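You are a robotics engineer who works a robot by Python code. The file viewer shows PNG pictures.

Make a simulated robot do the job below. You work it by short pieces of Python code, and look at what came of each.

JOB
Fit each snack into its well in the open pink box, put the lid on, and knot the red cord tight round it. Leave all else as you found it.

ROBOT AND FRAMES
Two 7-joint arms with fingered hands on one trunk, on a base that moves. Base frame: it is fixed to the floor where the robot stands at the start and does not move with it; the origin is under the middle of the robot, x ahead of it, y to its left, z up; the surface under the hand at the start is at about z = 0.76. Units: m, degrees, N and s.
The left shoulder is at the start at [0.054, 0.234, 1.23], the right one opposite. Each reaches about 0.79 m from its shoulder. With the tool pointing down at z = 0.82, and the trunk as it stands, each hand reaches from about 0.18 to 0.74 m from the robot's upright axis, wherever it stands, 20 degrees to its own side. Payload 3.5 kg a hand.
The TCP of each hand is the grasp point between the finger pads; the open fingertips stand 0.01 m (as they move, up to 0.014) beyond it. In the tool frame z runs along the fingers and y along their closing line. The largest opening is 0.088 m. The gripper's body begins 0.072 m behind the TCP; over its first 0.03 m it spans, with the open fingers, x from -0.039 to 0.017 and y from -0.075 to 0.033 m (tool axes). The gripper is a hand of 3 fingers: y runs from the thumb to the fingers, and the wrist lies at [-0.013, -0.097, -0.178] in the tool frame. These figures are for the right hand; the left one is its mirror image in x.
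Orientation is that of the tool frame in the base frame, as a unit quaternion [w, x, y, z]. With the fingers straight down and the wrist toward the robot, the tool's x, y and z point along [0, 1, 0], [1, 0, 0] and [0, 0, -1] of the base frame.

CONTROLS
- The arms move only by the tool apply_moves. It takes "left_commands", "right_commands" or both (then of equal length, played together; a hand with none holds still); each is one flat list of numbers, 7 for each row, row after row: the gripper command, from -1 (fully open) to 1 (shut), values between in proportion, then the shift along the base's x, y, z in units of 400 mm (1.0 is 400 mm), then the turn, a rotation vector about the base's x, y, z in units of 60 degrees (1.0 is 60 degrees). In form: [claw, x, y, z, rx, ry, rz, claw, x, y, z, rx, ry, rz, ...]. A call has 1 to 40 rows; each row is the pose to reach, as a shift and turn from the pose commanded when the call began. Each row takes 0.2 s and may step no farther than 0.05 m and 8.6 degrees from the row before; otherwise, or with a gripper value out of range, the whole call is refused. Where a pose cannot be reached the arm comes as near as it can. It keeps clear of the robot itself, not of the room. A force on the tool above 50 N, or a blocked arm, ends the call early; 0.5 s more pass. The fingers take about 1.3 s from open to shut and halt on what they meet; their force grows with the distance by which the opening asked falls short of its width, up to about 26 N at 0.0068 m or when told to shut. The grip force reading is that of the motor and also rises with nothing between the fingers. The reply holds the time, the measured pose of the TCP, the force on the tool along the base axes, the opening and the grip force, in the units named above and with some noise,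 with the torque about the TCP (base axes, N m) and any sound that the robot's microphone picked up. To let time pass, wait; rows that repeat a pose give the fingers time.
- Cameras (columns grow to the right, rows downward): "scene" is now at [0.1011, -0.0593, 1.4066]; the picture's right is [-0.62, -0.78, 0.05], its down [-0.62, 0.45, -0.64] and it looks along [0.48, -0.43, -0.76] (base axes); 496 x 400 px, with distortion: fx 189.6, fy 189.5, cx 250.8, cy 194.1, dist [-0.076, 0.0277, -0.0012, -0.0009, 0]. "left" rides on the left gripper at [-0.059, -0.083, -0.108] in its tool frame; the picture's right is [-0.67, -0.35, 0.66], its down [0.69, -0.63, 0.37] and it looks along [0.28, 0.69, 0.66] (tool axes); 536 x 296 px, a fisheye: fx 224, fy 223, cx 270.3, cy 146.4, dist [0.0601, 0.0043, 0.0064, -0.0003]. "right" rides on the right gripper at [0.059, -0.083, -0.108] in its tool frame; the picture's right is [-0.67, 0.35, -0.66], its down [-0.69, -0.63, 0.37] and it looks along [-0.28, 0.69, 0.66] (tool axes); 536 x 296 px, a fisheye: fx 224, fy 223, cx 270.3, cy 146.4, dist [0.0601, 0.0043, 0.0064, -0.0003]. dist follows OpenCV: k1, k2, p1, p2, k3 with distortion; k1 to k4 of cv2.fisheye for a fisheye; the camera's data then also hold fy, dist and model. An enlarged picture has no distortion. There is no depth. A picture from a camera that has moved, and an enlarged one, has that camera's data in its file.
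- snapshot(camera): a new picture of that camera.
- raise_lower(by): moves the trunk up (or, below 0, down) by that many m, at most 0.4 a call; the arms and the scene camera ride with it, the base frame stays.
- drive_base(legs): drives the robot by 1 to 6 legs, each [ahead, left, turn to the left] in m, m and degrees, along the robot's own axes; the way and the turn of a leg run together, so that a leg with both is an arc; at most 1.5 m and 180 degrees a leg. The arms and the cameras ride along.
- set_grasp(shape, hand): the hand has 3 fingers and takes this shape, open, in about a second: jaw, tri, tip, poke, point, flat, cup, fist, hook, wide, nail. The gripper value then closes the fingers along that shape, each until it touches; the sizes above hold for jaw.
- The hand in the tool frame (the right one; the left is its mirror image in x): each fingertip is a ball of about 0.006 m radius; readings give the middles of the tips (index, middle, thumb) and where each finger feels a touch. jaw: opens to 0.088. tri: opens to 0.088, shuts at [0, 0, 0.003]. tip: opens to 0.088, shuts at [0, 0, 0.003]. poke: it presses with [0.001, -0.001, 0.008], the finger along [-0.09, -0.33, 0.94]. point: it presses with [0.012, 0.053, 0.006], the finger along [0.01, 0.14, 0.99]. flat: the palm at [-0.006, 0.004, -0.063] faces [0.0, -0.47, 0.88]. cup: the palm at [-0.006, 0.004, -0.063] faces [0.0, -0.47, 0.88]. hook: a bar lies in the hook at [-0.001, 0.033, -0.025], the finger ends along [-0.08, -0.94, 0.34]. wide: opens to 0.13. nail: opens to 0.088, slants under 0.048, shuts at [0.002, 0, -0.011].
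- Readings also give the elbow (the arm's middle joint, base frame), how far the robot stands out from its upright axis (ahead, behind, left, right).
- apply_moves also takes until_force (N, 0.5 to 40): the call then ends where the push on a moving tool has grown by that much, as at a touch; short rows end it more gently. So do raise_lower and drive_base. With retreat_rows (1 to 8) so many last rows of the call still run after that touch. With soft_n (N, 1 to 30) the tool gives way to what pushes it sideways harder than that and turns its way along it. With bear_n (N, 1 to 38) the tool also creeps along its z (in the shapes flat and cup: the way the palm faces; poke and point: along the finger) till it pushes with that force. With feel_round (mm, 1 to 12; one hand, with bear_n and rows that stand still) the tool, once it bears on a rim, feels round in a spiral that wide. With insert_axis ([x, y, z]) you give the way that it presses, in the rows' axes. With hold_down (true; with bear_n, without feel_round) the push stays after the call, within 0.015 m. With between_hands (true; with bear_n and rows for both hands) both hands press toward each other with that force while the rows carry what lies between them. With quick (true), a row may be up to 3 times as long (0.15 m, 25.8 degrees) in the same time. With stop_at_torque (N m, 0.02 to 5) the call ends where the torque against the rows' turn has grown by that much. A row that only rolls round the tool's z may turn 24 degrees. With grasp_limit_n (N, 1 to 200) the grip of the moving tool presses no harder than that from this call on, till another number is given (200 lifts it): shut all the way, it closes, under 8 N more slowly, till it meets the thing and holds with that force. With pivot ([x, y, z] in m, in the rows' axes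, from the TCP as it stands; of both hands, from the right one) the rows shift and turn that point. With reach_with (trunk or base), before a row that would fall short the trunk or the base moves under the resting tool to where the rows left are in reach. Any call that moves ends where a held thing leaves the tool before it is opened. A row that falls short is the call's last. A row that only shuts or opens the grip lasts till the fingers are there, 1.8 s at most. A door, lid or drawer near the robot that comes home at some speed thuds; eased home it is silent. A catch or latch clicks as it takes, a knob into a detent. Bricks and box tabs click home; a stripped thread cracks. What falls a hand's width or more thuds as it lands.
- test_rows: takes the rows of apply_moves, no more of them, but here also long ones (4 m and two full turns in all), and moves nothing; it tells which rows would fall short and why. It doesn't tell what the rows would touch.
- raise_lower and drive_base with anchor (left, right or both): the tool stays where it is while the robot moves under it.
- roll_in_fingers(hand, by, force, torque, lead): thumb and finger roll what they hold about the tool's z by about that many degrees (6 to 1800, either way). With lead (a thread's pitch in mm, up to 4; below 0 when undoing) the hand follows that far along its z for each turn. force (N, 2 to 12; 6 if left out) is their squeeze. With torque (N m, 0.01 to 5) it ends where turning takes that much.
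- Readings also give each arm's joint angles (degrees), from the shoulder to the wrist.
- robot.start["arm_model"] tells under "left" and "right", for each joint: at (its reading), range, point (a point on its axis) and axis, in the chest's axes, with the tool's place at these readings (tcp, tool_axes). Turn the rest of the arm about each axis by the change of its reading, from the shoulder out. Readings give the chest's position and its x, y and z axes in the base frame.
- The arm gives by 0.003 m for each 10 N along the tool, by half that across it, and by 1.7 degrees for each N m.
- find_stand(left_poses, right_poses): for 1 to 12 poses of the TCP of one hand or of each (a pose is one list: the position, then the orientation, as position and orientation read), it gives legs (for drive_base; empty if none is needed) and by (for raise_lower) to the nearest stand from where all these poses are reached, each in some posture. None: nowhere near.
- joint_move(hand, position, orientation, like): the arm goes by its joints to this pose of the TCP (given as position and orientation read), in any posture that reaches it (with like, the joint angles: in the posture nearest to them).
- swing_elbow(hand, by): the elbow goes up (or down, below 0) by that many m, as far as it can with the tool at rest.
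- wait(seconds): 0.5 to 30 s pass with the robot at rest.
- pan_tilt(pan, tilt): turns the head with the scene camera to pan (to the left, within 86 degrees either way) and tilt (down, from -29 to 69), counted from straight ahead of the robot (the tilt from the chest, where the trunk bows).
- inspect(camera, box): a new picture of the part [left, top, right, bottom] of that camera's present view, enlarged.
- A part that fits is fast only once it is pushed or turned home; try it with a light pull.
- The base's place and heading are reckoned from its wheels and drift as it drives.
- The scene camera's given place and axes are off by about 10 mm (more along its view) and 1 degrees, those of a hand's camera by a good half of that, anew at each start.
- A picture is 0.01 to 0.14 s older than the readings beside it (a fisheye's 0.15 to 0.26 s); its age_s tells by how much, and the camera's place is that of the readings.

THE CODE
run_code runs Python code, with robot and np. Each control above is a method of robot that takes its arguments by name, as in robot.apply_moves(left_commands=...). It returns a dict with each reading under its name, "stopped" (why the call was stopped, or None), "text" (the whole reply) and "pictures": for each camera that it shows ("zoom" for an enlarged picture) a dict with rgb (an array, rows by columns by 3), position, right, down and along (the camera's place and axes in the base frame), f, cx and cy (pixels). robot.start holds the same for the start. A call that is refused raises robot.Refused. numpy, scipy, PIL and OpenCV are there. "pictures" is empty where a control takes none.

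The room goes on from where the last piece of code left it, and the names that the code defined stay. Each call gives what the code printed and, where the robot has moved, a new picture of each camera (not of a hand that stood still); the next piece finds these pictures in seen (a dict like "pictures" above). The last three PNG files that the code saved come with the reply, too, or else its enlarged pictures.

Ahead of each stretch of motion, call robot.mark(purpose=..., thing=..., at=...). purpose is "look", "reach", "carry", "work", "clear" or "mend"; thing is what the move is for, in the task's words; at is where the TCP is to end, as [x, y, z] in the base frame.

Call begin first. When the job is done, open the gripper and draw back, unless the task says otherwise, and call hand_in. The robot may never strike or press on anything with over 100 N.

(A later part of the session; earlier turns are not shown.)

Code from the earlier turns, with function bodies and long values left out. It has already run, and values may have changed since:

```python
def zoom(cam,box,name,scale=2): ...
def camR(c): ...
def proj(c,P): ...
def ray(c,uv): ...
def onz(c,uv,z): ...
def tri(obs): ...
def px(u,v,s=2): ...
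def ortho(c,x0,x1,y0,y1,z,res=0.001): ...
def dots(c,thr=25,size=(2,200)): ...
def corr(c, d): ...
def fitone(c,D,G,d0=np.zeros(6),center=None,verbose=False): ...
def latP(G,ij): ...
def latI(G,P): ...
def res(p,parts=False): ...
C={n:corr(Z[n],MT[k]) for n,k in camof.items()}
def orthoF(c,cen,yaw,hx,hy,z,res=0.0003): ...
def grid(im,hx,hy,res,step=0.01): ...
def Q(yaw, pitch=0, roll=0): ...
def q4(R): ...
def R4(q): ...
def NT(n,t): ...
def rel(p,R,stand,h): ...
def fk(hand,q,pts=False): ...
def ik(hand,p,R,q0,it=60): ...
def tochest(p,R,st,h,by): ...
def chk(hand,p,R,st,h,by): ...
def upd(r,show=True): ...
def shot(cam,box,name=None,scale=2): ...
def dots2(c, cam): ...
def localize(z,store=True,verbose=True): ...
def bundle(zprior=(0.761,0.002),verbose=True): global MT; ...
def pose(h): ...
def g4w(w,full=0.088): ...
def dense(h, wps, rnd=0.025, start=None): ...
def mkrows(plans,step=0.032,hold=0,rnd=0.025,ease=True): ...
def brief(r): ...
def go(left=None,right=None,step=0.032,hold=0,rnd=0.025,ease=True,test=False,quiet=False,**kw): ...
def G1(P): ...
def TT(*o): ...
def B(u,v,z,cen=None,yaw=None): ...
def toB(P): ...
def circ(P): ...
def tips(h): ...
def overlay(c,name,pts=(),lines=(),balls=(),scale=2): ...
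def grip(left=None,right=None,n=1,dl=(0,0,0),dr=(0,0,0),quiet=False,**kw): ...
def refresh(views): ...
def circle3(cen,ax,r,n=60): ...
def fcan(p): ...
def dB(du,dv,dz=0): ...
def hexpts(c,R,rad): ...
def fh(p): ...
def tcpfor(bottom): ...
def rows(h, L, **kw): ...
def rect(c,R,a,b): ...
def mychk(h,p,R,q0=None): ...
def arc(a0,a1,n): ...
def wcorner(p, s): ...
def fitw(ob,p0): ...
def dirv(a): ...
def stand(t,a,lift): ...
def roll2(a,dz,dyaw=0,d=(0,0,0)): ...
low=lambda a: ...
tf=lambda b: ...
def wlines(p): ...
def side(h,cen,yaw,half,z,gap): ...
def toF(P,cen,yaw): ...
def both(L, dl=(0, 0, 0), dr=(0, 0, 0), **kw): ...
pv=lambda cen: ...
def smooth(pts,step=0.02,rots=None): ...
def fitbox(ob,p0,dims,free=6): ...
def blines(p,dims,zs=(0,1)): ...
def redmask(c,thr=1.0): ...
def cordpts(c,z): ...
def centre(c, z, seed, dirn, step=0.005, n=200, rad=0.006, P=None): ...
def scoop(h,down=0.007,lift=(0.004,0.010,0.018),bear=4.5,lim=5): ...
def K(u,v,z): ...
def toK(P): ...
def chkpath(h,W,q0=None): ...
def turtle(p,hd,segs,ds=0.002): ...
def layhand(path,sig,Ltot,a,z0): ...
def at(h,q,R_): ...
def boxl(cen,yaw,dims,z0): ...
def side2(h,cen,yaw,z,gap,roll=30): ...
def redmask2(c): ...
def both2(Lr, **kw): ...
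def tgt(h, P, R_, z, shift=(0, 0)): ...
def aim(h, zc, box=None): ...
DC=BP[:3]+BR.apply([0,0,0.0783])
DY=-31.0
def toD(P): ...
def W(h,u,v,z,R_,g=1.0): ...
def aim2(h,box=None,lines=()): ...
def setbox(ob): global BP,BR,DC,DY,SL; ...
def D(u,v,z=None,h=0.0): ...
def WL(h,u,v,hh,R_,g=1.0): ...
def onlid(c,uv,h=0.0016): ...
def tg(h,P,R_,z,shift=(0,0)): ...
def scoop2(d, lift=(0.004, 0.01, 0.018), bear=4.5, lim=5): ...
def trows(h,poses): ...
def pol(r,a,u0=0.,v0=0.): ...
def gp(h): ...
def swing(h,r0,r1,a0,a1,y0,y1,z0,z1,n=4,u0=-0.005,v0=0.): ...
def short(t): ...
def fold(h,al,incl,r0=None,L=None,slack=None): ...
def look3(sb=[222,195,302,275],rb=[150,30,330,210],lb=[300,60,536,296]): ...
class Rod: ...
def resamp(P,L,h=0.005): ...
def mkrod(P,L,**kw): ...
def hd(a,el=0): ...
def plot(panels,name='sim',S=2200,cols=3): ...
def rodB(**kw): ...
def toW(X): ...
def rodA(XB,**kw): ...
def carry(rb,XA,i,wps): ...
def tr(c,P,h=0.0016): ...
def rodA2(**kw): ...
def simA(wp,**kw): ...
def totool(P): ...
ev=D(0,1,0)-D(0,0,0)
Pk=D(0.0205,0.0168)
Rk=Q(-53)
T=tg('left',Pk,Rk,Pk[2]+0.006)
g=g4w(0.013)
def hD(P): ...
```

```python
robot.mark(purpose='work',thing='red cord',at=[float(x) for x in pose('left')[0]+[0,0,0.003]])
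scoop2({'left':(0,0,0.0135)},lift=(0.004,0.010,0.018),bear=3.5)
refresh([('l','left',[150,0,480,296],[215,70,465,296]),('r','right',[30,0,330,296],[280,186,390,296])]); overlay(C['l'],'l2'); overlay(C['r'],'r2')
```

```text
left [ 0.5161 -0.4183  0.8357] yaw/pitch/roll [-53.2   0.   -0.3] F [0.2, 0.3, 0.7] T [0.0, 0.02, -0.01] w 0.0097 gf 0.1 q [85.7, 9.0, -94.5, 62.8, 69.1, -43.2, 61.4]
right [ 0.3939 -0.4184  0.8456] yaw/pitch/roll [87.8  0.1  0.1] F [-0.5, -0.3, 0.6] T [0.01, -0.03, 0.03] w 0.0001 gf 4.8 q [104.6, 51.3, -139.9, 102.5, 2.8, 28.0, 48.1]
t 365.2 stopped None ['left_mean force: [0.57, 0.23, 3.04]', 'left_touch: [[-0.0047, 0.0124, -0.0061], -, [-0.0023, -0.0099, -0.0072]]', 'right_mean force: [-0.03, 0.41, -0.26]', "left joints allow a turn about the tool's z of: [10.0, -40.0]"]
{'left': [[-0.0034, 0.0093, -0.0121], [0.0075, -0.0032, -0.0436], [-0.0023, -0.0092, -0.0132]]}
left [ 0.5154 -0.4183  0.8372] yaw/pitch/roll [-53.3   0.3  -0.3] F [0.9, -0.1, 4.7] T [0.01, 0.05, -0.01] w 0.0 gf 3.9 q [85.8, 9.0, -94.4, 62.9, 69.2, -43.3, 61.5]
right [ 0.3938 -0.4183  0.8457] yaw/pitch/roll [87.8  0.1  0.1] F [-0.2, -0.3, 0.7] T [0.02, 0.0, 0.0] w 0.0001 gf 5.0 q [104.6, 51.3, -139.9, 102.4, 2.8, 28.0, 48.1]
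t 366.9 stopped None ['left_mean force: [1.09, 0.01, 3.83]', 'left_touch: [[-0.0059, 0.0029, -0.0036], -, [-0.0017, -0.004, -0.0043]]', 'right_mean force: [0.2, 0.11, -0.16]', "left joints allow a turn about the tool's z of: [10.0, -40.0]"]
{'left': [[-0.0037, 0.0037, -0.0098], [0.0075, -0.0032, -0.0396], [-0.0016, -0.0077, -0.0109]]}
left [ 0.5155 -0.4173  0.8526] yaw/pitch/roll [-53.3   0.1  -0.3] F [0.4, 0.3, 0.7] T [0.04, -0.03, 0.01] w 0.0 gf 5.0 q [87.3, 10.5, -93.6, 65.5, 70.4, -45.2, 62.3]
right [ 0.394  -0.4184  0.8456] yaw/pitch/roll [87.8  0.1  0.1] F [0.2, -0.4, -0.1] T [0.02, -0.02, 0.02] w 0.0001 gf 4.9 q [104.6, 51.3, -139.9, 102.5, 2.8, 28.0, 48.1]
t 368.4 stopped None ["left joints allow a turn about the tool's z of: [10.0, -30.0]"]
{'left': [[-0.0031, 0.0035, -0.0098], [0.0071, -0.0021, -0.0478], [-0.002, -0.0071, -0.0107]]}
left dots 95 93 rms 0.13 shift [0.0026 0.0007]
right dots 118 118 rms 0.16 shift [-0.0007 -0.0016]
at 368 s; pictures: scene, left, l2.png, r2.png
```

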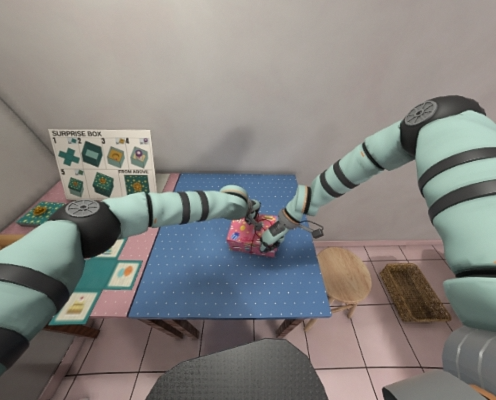

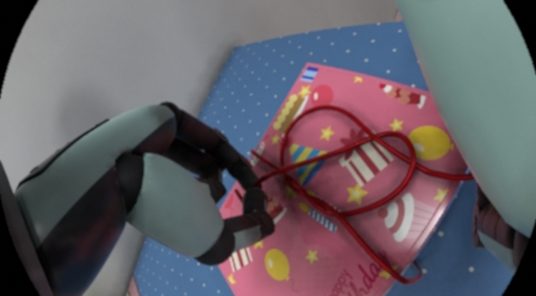

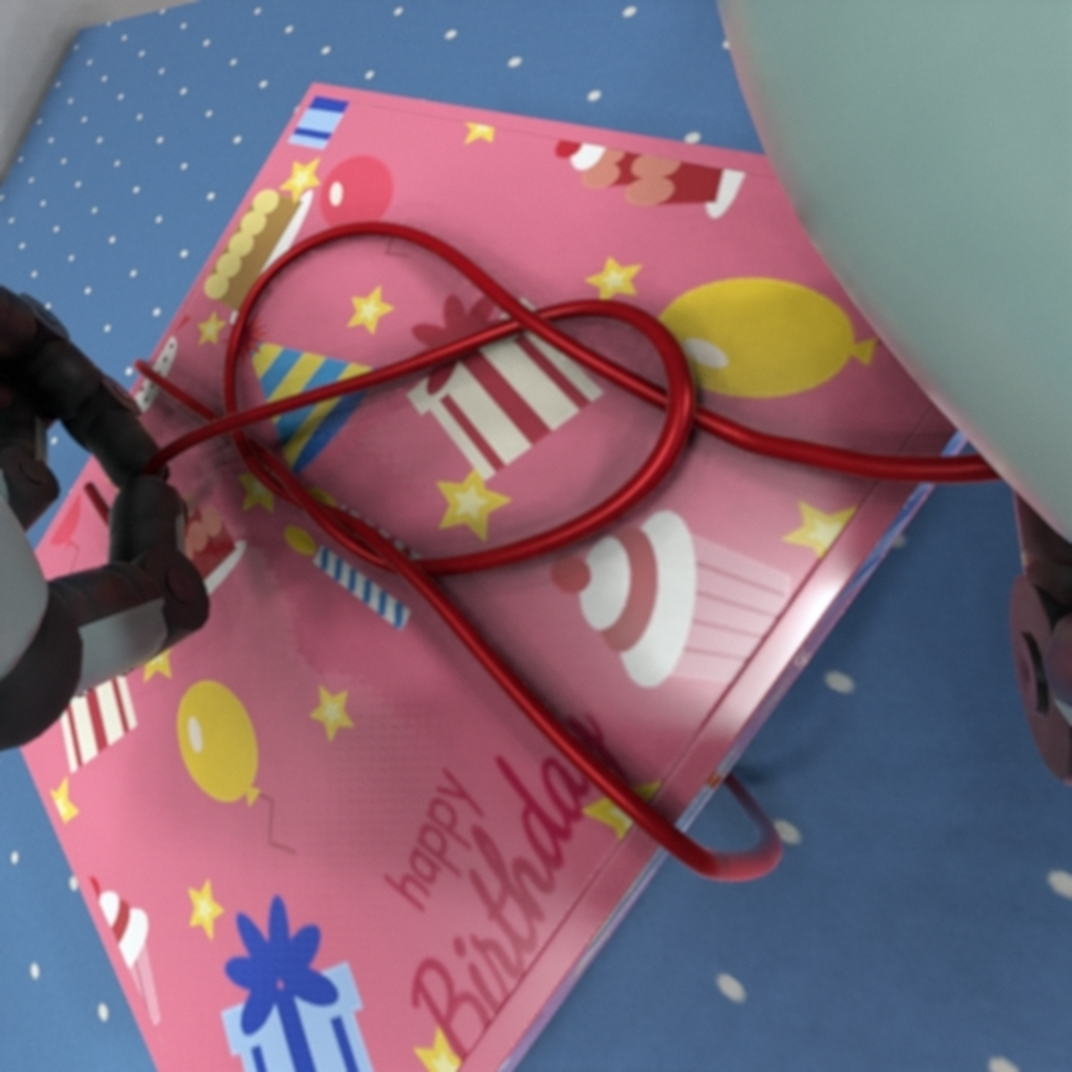

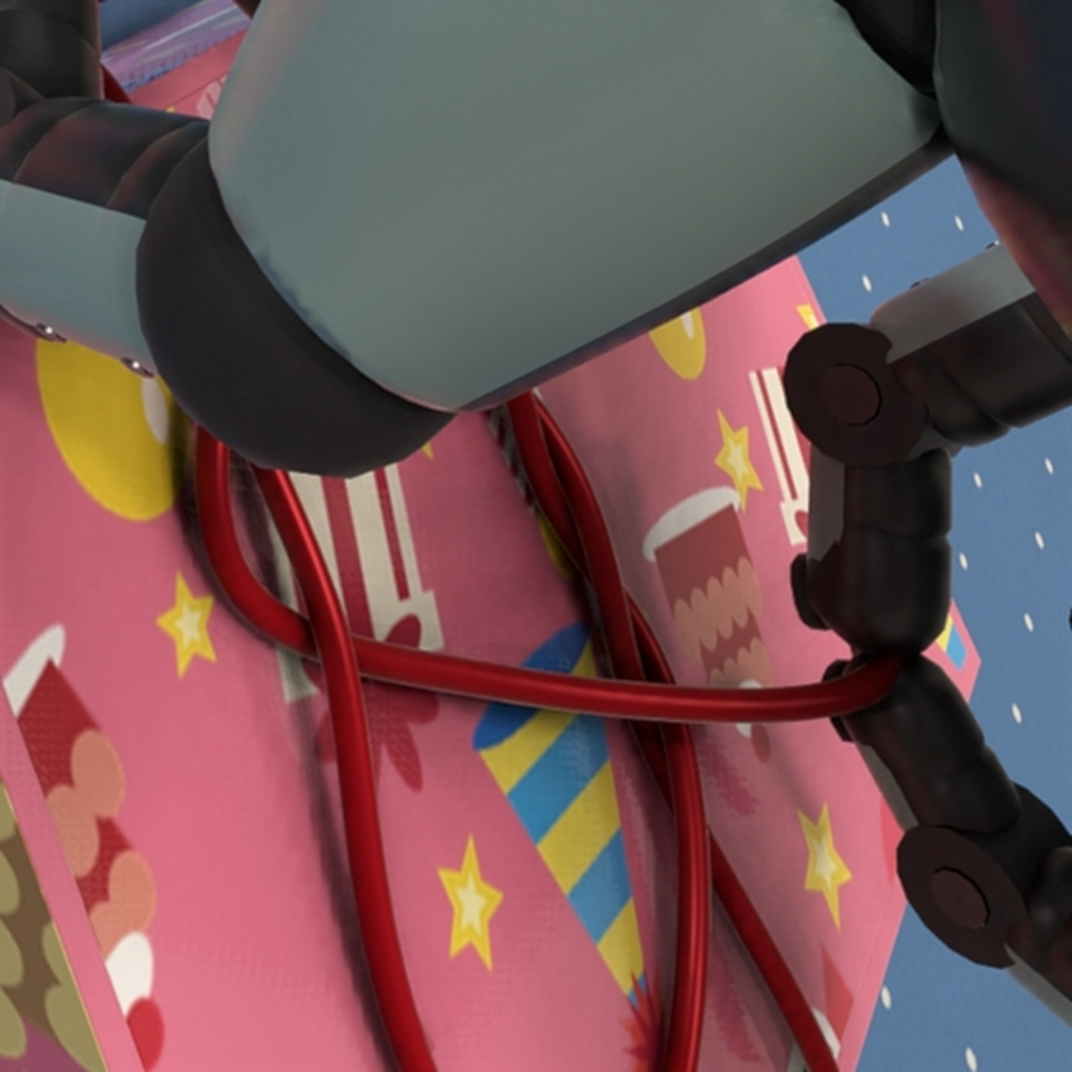

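```python
base=[WL('right',-0.06,-0.11,0.025,Q(115,-8)),WL('right',0.0,-0.155,0.025,Q(143,-18)),WL('right',0.09,-0.145,0.02,Q(170,-25))]
for a in (-28,-20,-12):
    for y,pt in ((195,-28),(170,-28),(150,-28),(195,-40),(150,-40)):
        print(a,y,pt,short(trows('right',[w[:2] for w in base+[WL('right',*pol(0.207,a),0.012,Q(y,pt))]]))[:130])
print(short(trows('left',[w[:2] for w in [WL('left',0.0,0.055,0.025,Q(-35)),WL('left',-0.05,0.06,0.02,Q(-10)),WL('left',-0.09,0.04,0.015,Q(5)),WL('left',-0.14,0.05,0.012,Q(10)),WL('left',-0.18,0.06,0.012,Q(10))]])))
```

```text
-28 195 -28 every row is in reach
-28 170 -28 every row is in reach
-28 150 -28 every row is in reach
-28 195 -40 every row is in reach
-28 150 -40 every row is in reach
-20 195 -28 right hand would fall short: row 4 (row 4: the arm is stretched; short by 0.011 m and 2.0 degrees; the last pose is in reach with 
-20 170 -28 right hand would fall short: row 4 (row 4: the arm is stretched; short by 0.019 m and 0.0 degrees; the last pose is in reach with 
-20 150 -28 right hand would fall short: row 4 (row 4: the arm is stretched; short by 0.022 m and 3.0 degrees; the last pose is in reach with 
-20 195 -40 every row is in reach
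-20 150 -40 every row is in reach
-12 195 -28 right hand would fall short: row 4 (row 4: the arm is stretched; short by 0.032 m and 5.0 degrees; the last pose is in reach with 
-12 170 -28 right hand would fall short: row 4 (row 4: the arm is stretched; short by 0.038 m and 1.0 degrees; the last pose is in reach with 
-12 150 -28 right hand would fall short: row 4 (row 4: the arm is stretched; short by 0.042 m and 5.0 degrees; the last pose is in reach with 
-12 195 -40 every row is in reach
-12 150 -40 every row is in reach
every row is in reach
at 368 s; pictures: scene
```

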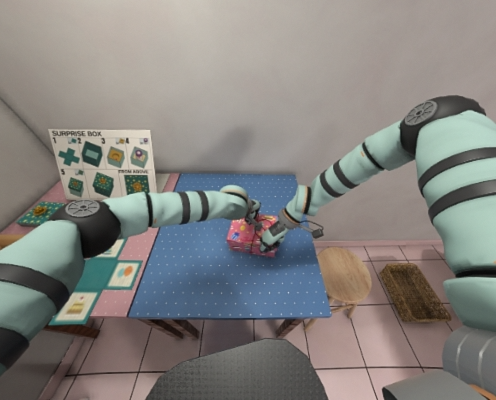

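```python
print(DC,DY,SL)
print(gp('left'),gp('right'))
```

```text
[ 0.4874 -0.4201  0.8443] -35.969067856460654 0.03139581687132137
[0.0195 0.0172 0.8596] [-0.0777 -0.0554  0.8526]
at 368 s; pictures: none, as the robot has not moved
```

```python
look3(sb=[228,203,298,273])
```

```text
scene dots 262 262 rms 0.12 shift [ 0.0006 -0.    ]
right dots 117 117 rms 0.16 shift [-0.0007 -0.0016]
left dots 93 91 rms 0.13 shift [0.0026 0.0007]
at 368 s; pictures: s3.png, r2.png, l2.png
```

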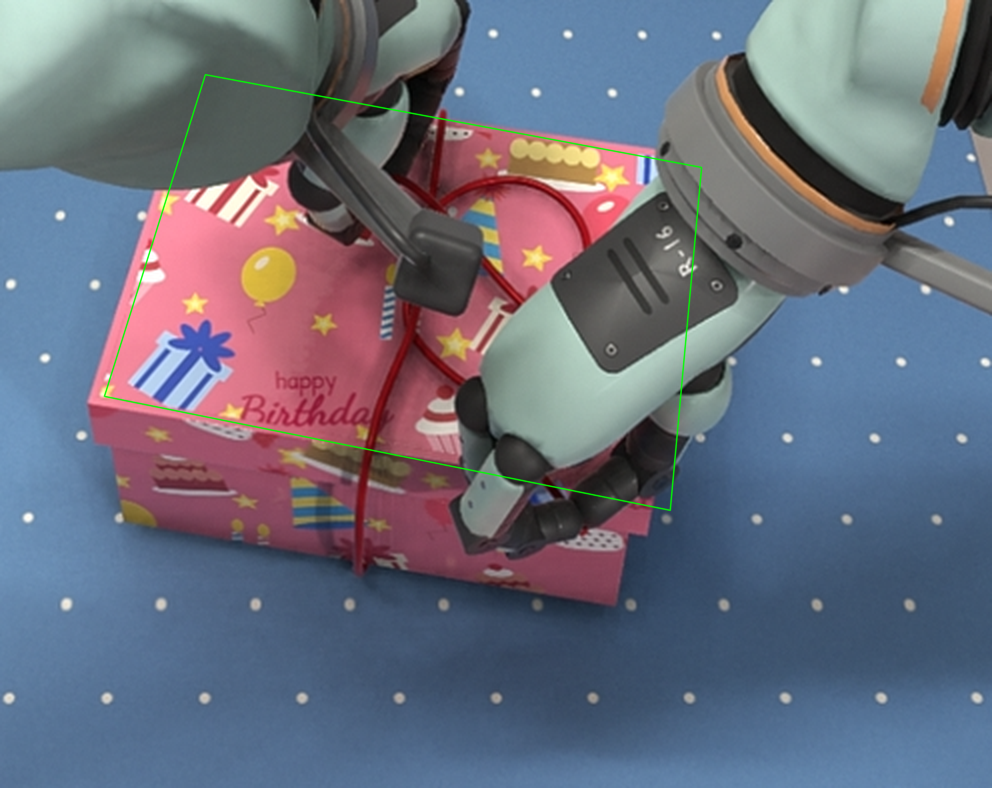

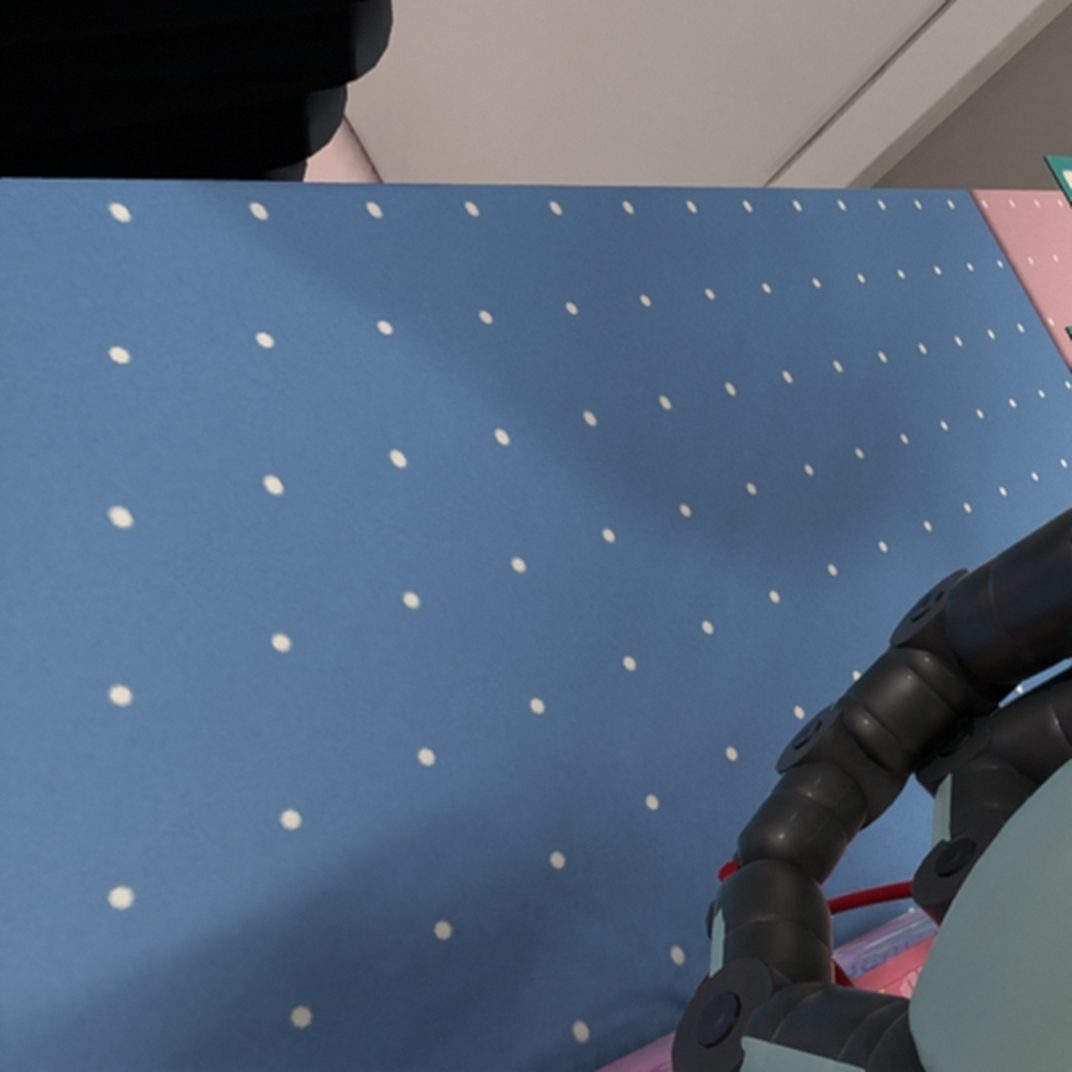

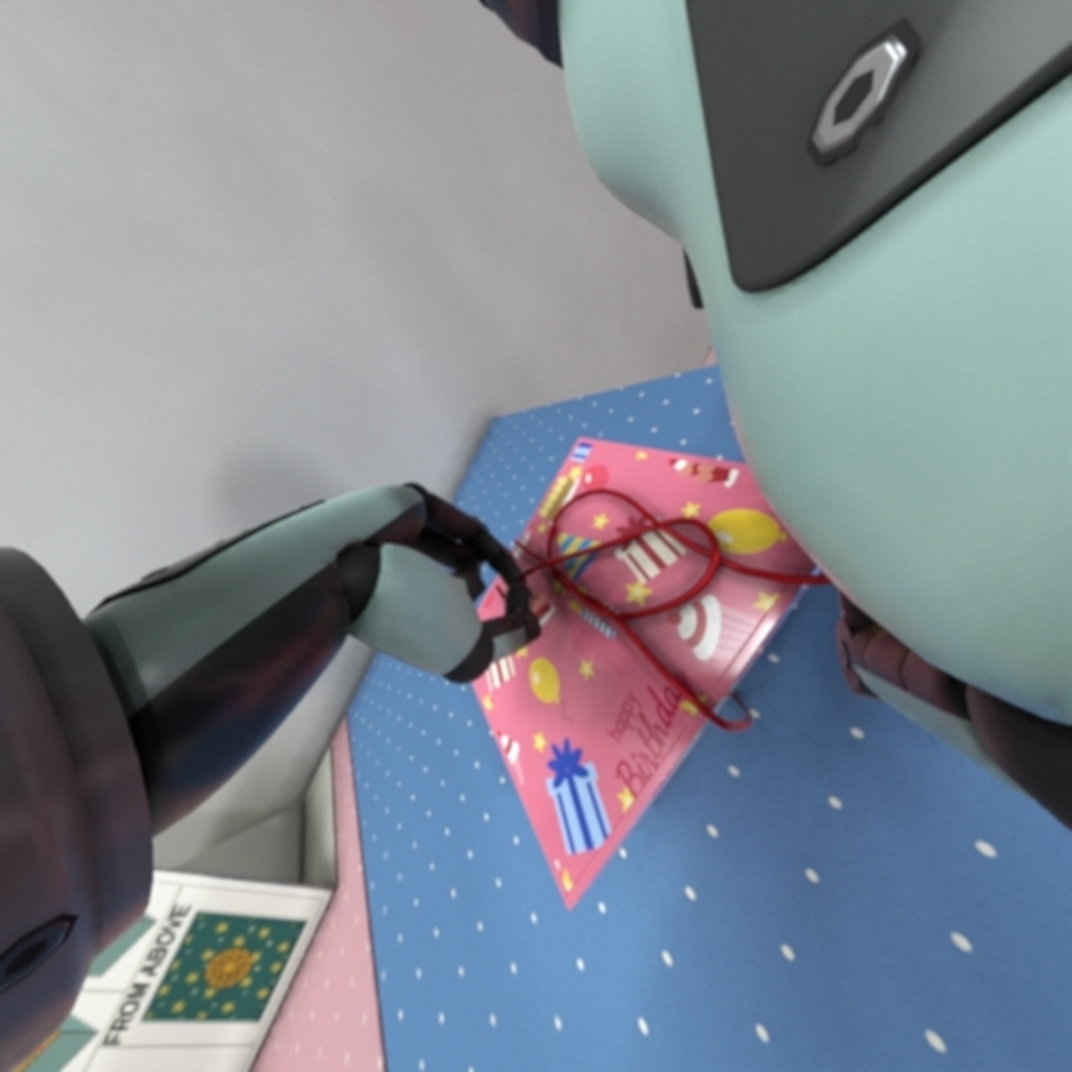

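```python
Rw=[WL('right',-0.06,-0.11,0.025,Q(115,-8)),WL('right',0,-0.15,0.025,Q(143,-18)),WL('right',0.09,-0.14,0.02,Q(170,-25))]
Lw=[WL('left',0,0.05,0.022,Q(-35)),WL('left',-0.035,0.055,0.02,Q(-15)),WL('left',-0.065,0.045,0.018,Q(0))]
r=go(left=Lw,right=Rw,step=0.02,test=True)
print(r if not isinstance(r,dict) else r.get('text'))
```

```text
26 rows: every row is in reach
left fingertips at the last pose, as now bent (base frame): [[0.467, -0.347, 0.867], [0.461, -0.337, 0.905], [0.456, -0.346, 0.868]]
right fingertips at the last pose, as now bent (base frame): [[0.472, -0.588, 0.861], [0.464, -0.575, 0.898], [0.48, -0.587, 0.866]]
every row is in reach
left fingertips at the last pose, as now bent (base frame): [[0.467, -0.347, 0.867], [0.461, -0.337, 0.905], [0.456, -0.346, 0.868]]
right fingertips at the last pose, as now bent (base frame): [[0.472, -0.588, 0.861], [0.464, -0.575, 0.898], [0.48, -0.587, 0.866]]
at 368 s; pictures: scene
```

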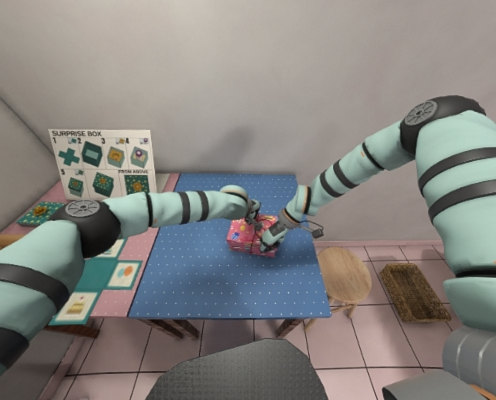

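```python
robot.mark(purpose='work',thing='red cord',at=[float(x) for x in D(0.09,-0.14,h=0.02)])
r=go(left=Lw,right=Rw,step=0.02)
print(gp('left'),gp('right'))
look3(sb=[222,200,302,280],rb=[200,60,436,296],lb=[300,60,536,296])
```

```text
left [ 0.4611 -0.3444  0.8571] yaw/pitch/roll [-0.2 -0.2  0.3] F [-1.0, -1.2, 1.1] T [0.04, 0.01, -0.01] w 0.0 gf 5.4 q [88.5, 10.8, -94.9, 86.6, 77.1, -99.7, 146.8]
right [ 0.4799 -0.5854  0.8523] yaw/pitch/roll [170.2 -24.8  -0.1] F [-0.3, 0.5, 0.1] T [0.01, 0.01, 0.01] w 0.0001 gf 5.4 q [98.1, 52.2, -127.9, 76.5, -71.4, 67.2, 2.7]
t 374.0 stopped None ["left joints allow a turn about the tool's z of: [80.0, -30.0]", "right joints allow a turn about the tool's z of: [300.0, -110.0]"]
[-0.0654  0.0436  0.8641] [ 0.09   -0.1409  0.8591]
scene dots 302 302 rms 0.11 shift [ 0.0005 -0.    ]
right dots 169 169 rms 0.15 shift [0.0003 0.0008]
left dots 150 150 rms 0.18 shift [-0.0009  0.0024]
at 374 s; pictures: scene, right, left, s3.png, r2.png, l2.png
```

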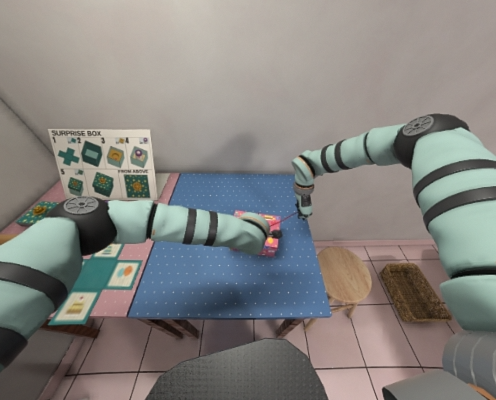

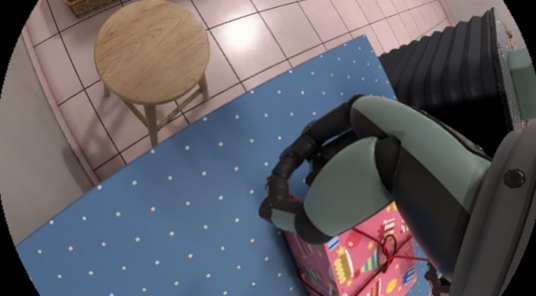

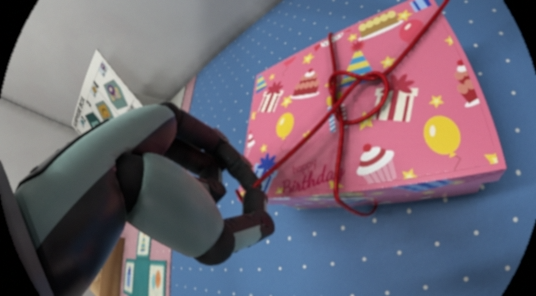

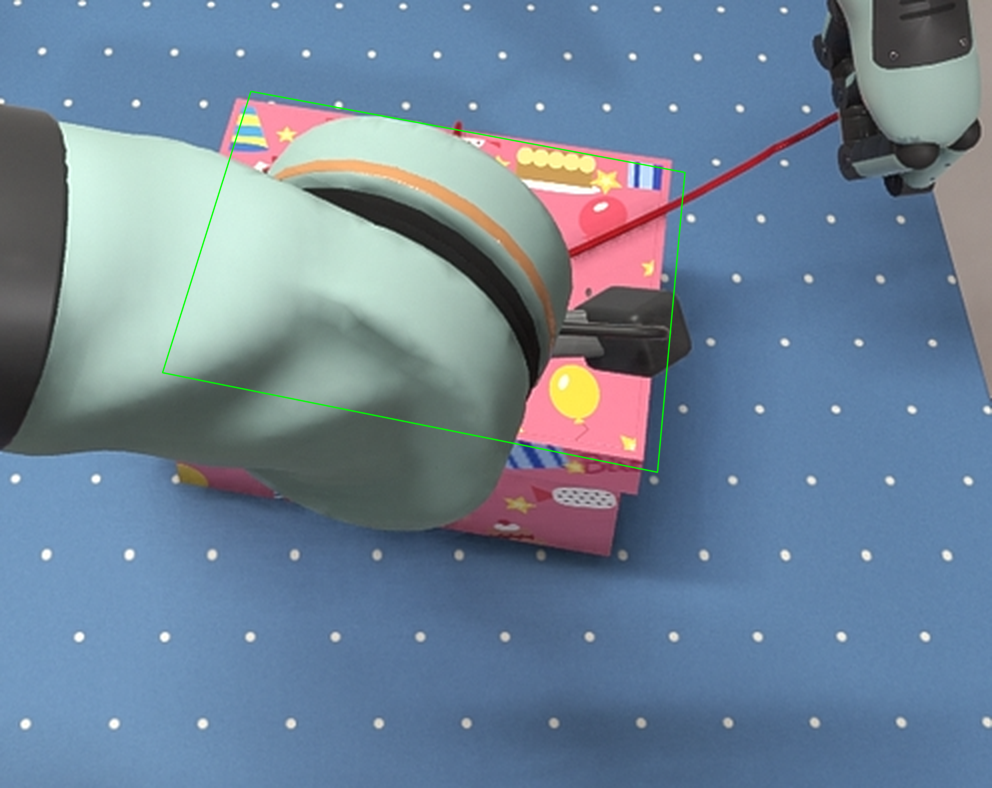

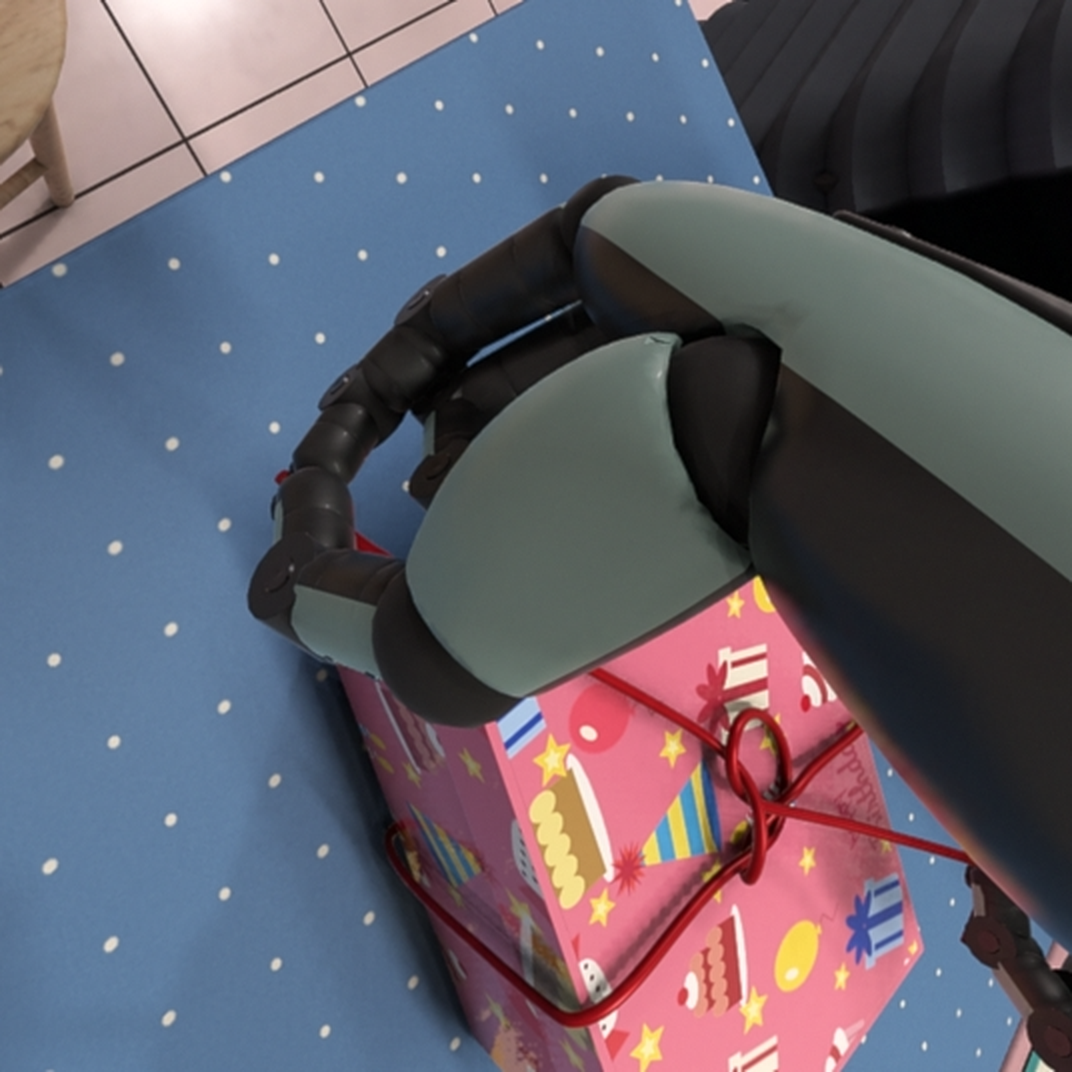

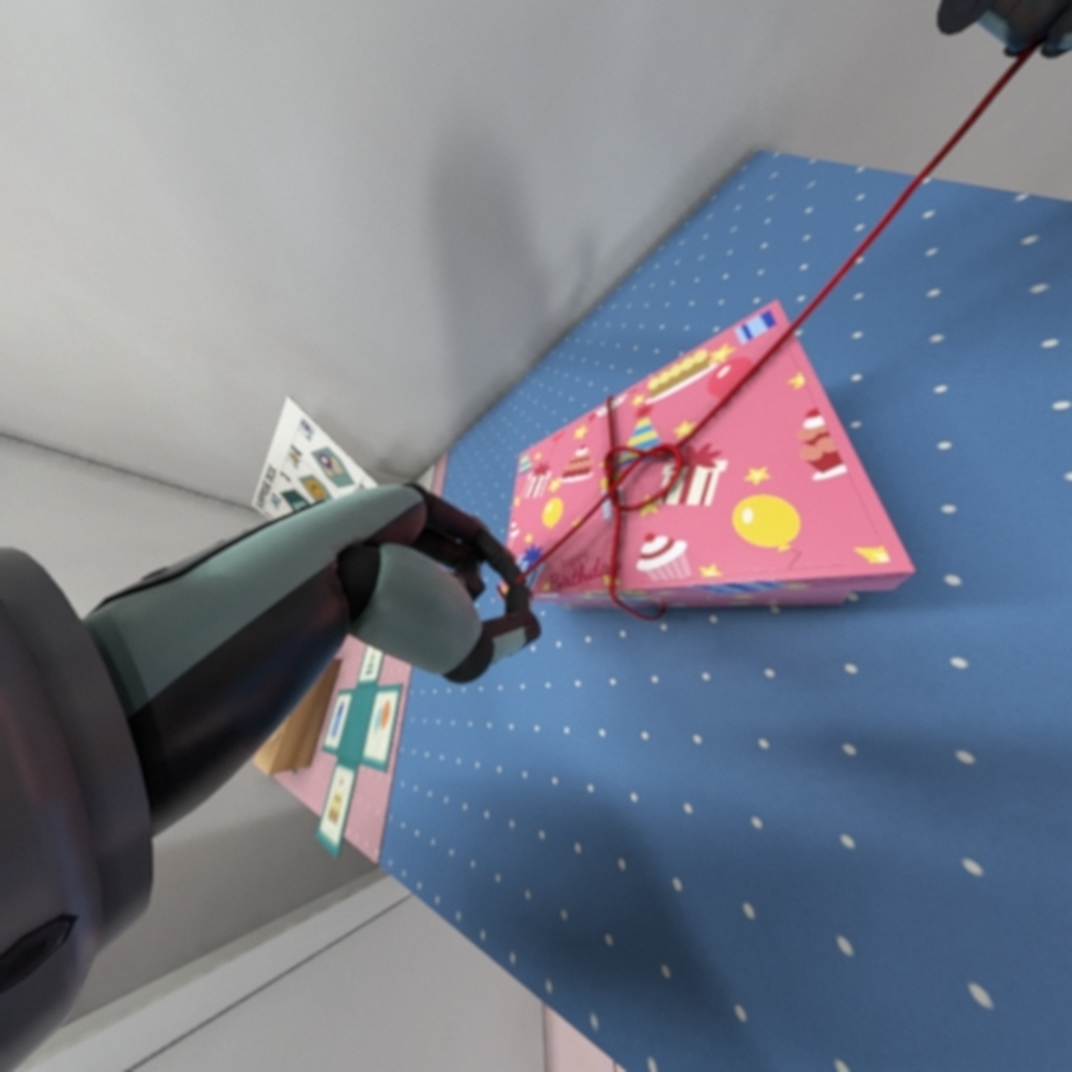

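```python
a=shot('left',[300,20,420,140],'l2.png',scale=1)
b=shot('right',[335,205,425,295],'r2.png',scale=1)
c=shot('left',[305,140,405,240],'l3.png',scale=1)
```

```text
at 374 s; pictures: l2.png.png, r2.png.png, l3.png.png
```

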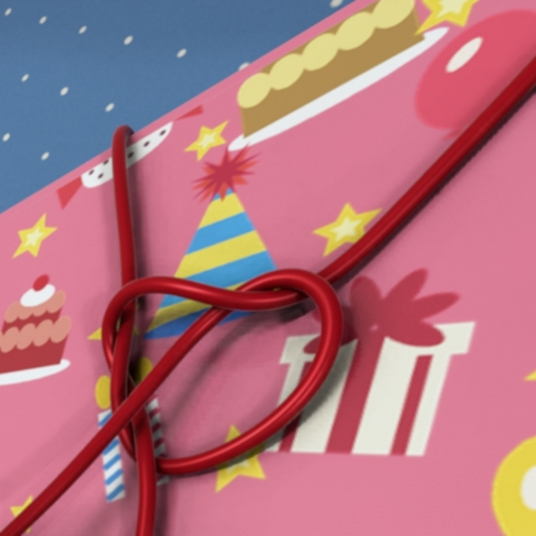

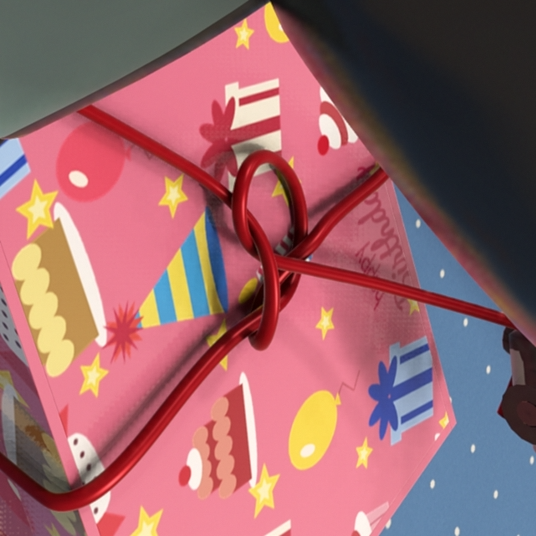

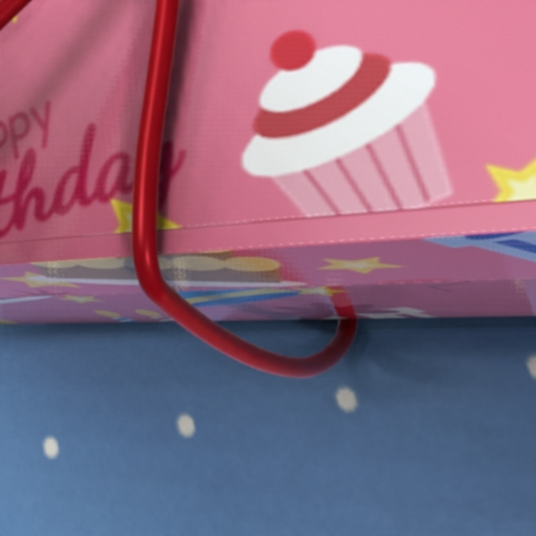

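```python
Rw=[WL('right',*pol(0.178,-40),0.018,Q(182,-30)),WL('right',*pol(0.19,-20),0.014,Q(193,-38))]
r=go(right=Rw,step=0.016,test=True)
if 'every row' in str(r):
    robot.mark(purpose='work',thing='red cord',at=[float(x) for x in D(*pol(0.19,-20),h=0.014)])
    r=go(right=Rw,step=0.016,hold=2)
    print(gp('left'),gp('right'))
    a=shot('left',[290,10,430,150],'l2',scale=1.5 if False else 1)
    b=shot('right',[300,146,450,296],'r2',scale=1)
    c=shot('left',[305,140,405,240],'l3',scale=1)
```

```text
10 rows: every row is in reach
right fingertips at the last pose, as now bent (base frame): [[0.589, -0.58, 0.856], [0.569, -0.574, 0.891], [0.596, -0.577, 0.863]]
left [ 0.4611 -0.3443  0.8571] yaw/pitch/roll [-0.3 -0.2  0.3] F [0.1, 0.1, -0.4] T [0.01, 0.01, 0.01] w 0.0 gf 5.0 q [88.5, 10.7, -94.9, 86.6, 77.1, -99.7, 146.9]
right [ 0.5961 -0.5745  0.8507] yaw/pitch/roll [-167.3  -38.5   -0.3] F [-0.5, -0.7, -0.5] T [-0.03, 0.01, -0.01] w 0.0001 gf 4.4 q [90.4, 40.4, -119.2, 50.0, -71.5, 65.5, -26.3]
t 376.8 stopped None ['left_mean force: [-0.14, -0.1, -0.01]', 'right_mean force: [-0.05, 0.15, -0.16]', "right joints allow a turn about the tool's z of: [270.0, -90.0]"]
[-0.0655  0.0437  0.8641] [ 0.1778 -0.0652  0.8568]
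at 377 s; pictures: scene, right, l2.png, r2.png, l3.png
```

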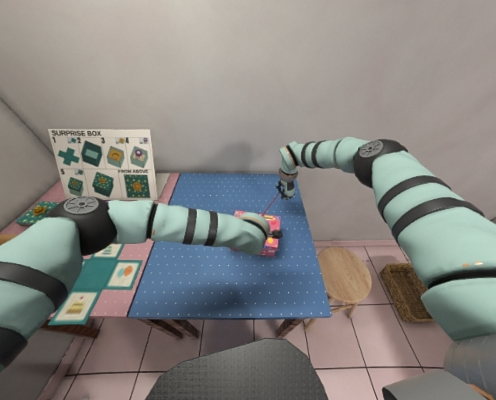

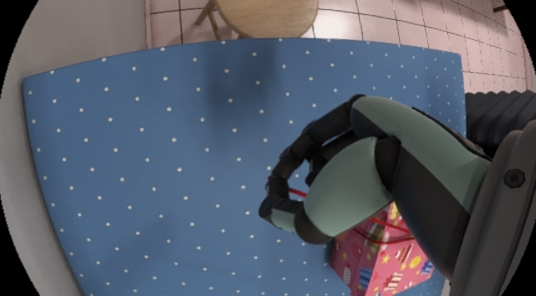

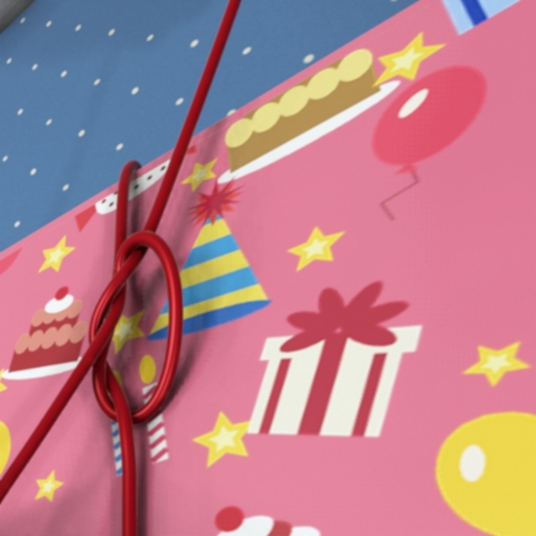

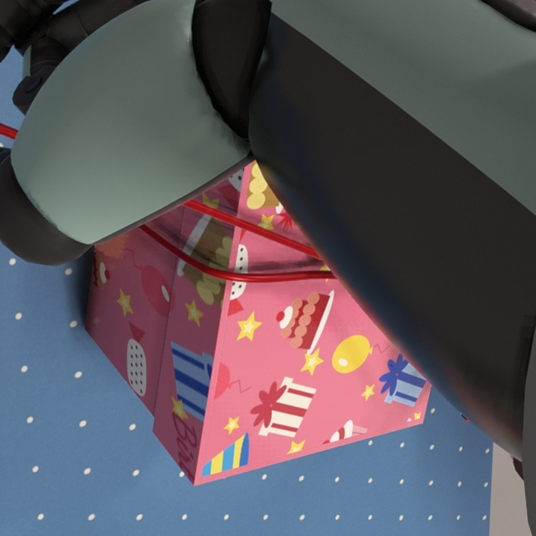

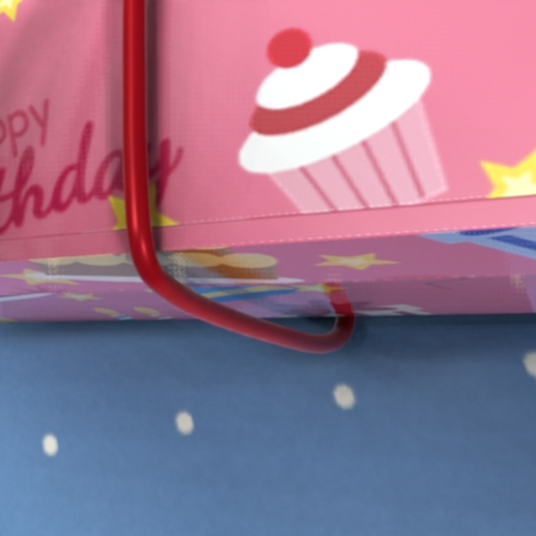

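```python
robot.mark(purpose='work',thing='red cord',at=[float(x) for x in D(*pol(0.199,-18),h=0.012)])
Rw=[WL('right',*pol(0.199,-18),0.012,Q(194,-39))]
Lw=[WL('left',-0.078,0.036,0.014,Q(6))]
r=go(left=Lw,right=Rw,step=0.004,test=True)
if 'every row' in str(r):
    r=go(left=Lw,right=Rw,step=0.003,hold=3)
    print(gp('left'),gp('right'))
    a=shot('left',[270,10,410,150],'l2',scale=1)
    b=shot('right',[300,146,450,296],'r2',scale=1)
    c=shot('left',[285,130,385,230],'l3',scale=1)
```

```text
10 rows: every row is in reach
left fingertips at the last pose, as now bent (base frame): [[0.452, -0.346, 0.862], [0.445, -0.336, 0.9], [0.441, -0.346, 0.863]]
right fingertips at the last pose, as now bent (base frame): [[0.6, -0.584, 0.854], [0.58, -0.578, 0.888], [0.607, -0.58, 0.86]]
left [ 0.448  -0.342   0.8524] yaw/pitch/roll [6.3 0.1 0.2] F [0.5, -0.2, -0.2] T [0.01, 0.02, 0.0] w 0.0 gf 5.3 q [89.2, 7.9, -96.4, 85.8, 82.0, -104.5, 156.7]
right [ 0.6078 -0.5793  0.849 ] yaw/pitch/roll [-166.2  -38.8   -0.1] F [0.5, -0.2, 0.7] T [0.03, -0.01, 0.03] w 0.0001 gf 5.2 q [88.6, 37.7, -118.2, 43.1, -70.7, 68.0, -31.6]
t 380.1 stopped None ['left_mean force: [0.06, -0.05, -0.05]', 'right_mean force: [-0.06, 0.18, 0.17]', "left joints allow a turn about the tool's z of: [90.0, -20.0]", "right joints allow a turn about the tool's z of: [20.0, -90.0]"]
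[-0.0772  0.0379  0.8594] [ 0.1901 -0.0622  0.8551]
at 380 s; pictures: scene, right, left, l2.png, r2.png, l3.png
```

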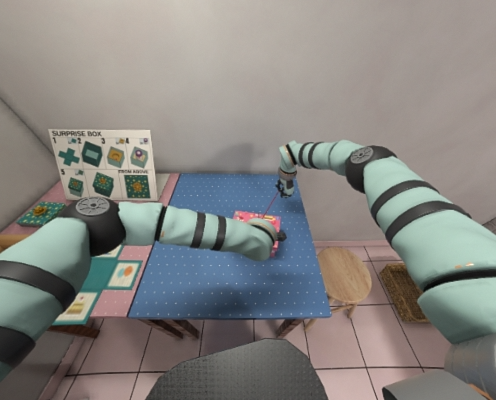

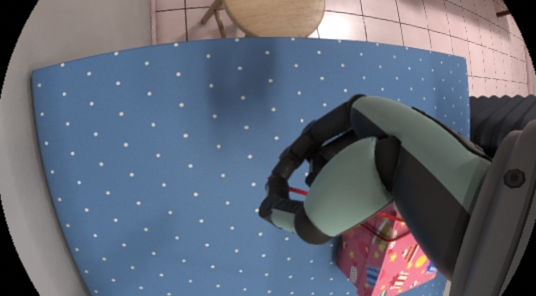

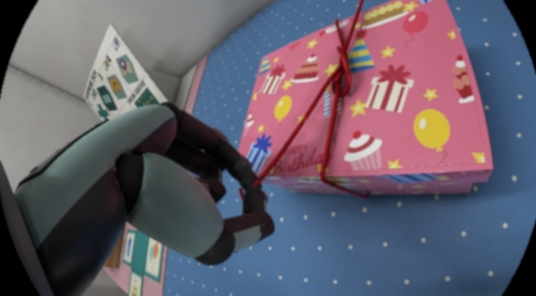

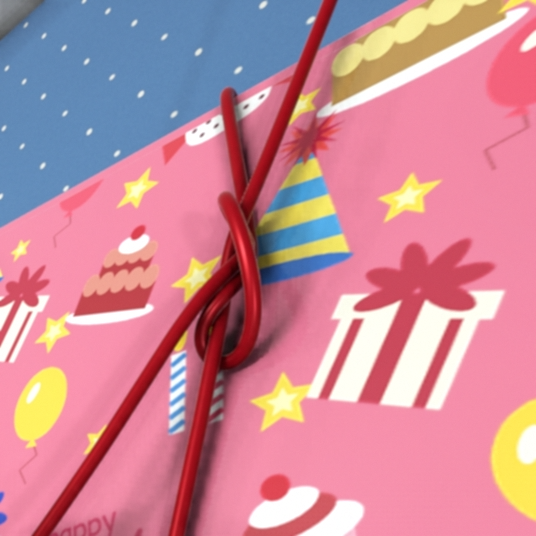

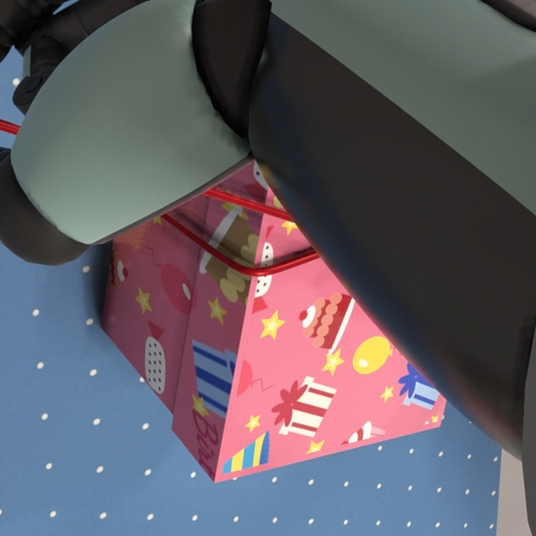

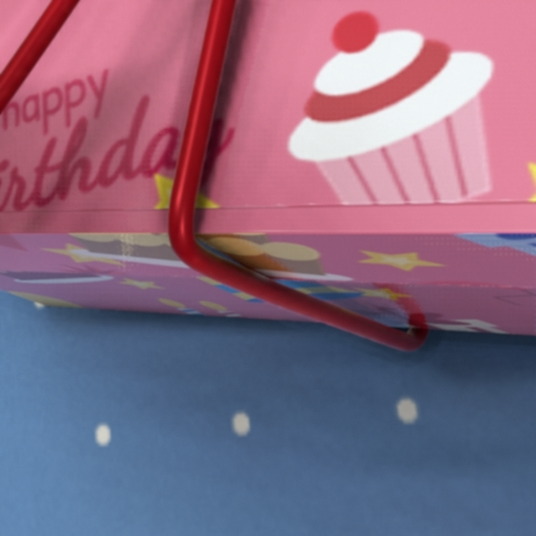

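```python
Rw=[WL('right',*pol(0.2045,-18),0.012,Q(194,-39))]
Lw=[WL('left',-0.091,0.040,0.012,Q(8))]
r=go(left=Lw,right=Rw,step=0.003,hold=4)
print(gp('left'),gp('right'))
a=shot('left',[280,20,390,130],'l2',scale=1)
b=shot('right',[300,146,450,296],'r2',scale=1)
c=shot('left',[275,110,385,220],'l3',scale=1)
```

```text
left [ 0.4377 -0.3336  0.8522] yaw/pitch/roll [ 8.2 -0.1 -0.1] F [-0.4, -0.9, -0.1] T [0.01, 0.02, 0.0] w 0.0 gf 5.0 q [89.4, 8.7, -97.2, 89.0, 83.6, -106.6, 161.5]
right [ 0.612  -0.5821  0.8481] yaw/pitch/roll [-166.1  -39.     0.2] F [0.0, 0.4, -0.5] T [0.02, -0.02, 0.01] w 0.0001 gf 5.6 q [88.0, 37.0, -117.9, 41.1, -70.6, 68.4, -32.8]
t 382.2 stopped None ['left_mean force: [0.17, 0.04, -0.07]', 'right_mean force: [-0.15, 0.56, -0.2]', "left joints allow a turn about the tool's z of: [90.0, -10.0]", "right joints allow a turn about the tool's z of: [20.0, -90.0]"]
[-0.0904  0.0387  0.8592] [ 0.1951 -0.062   0.8542]
at 382 s; pictures: scene, left, l2.png, r2.png, l3.png
```

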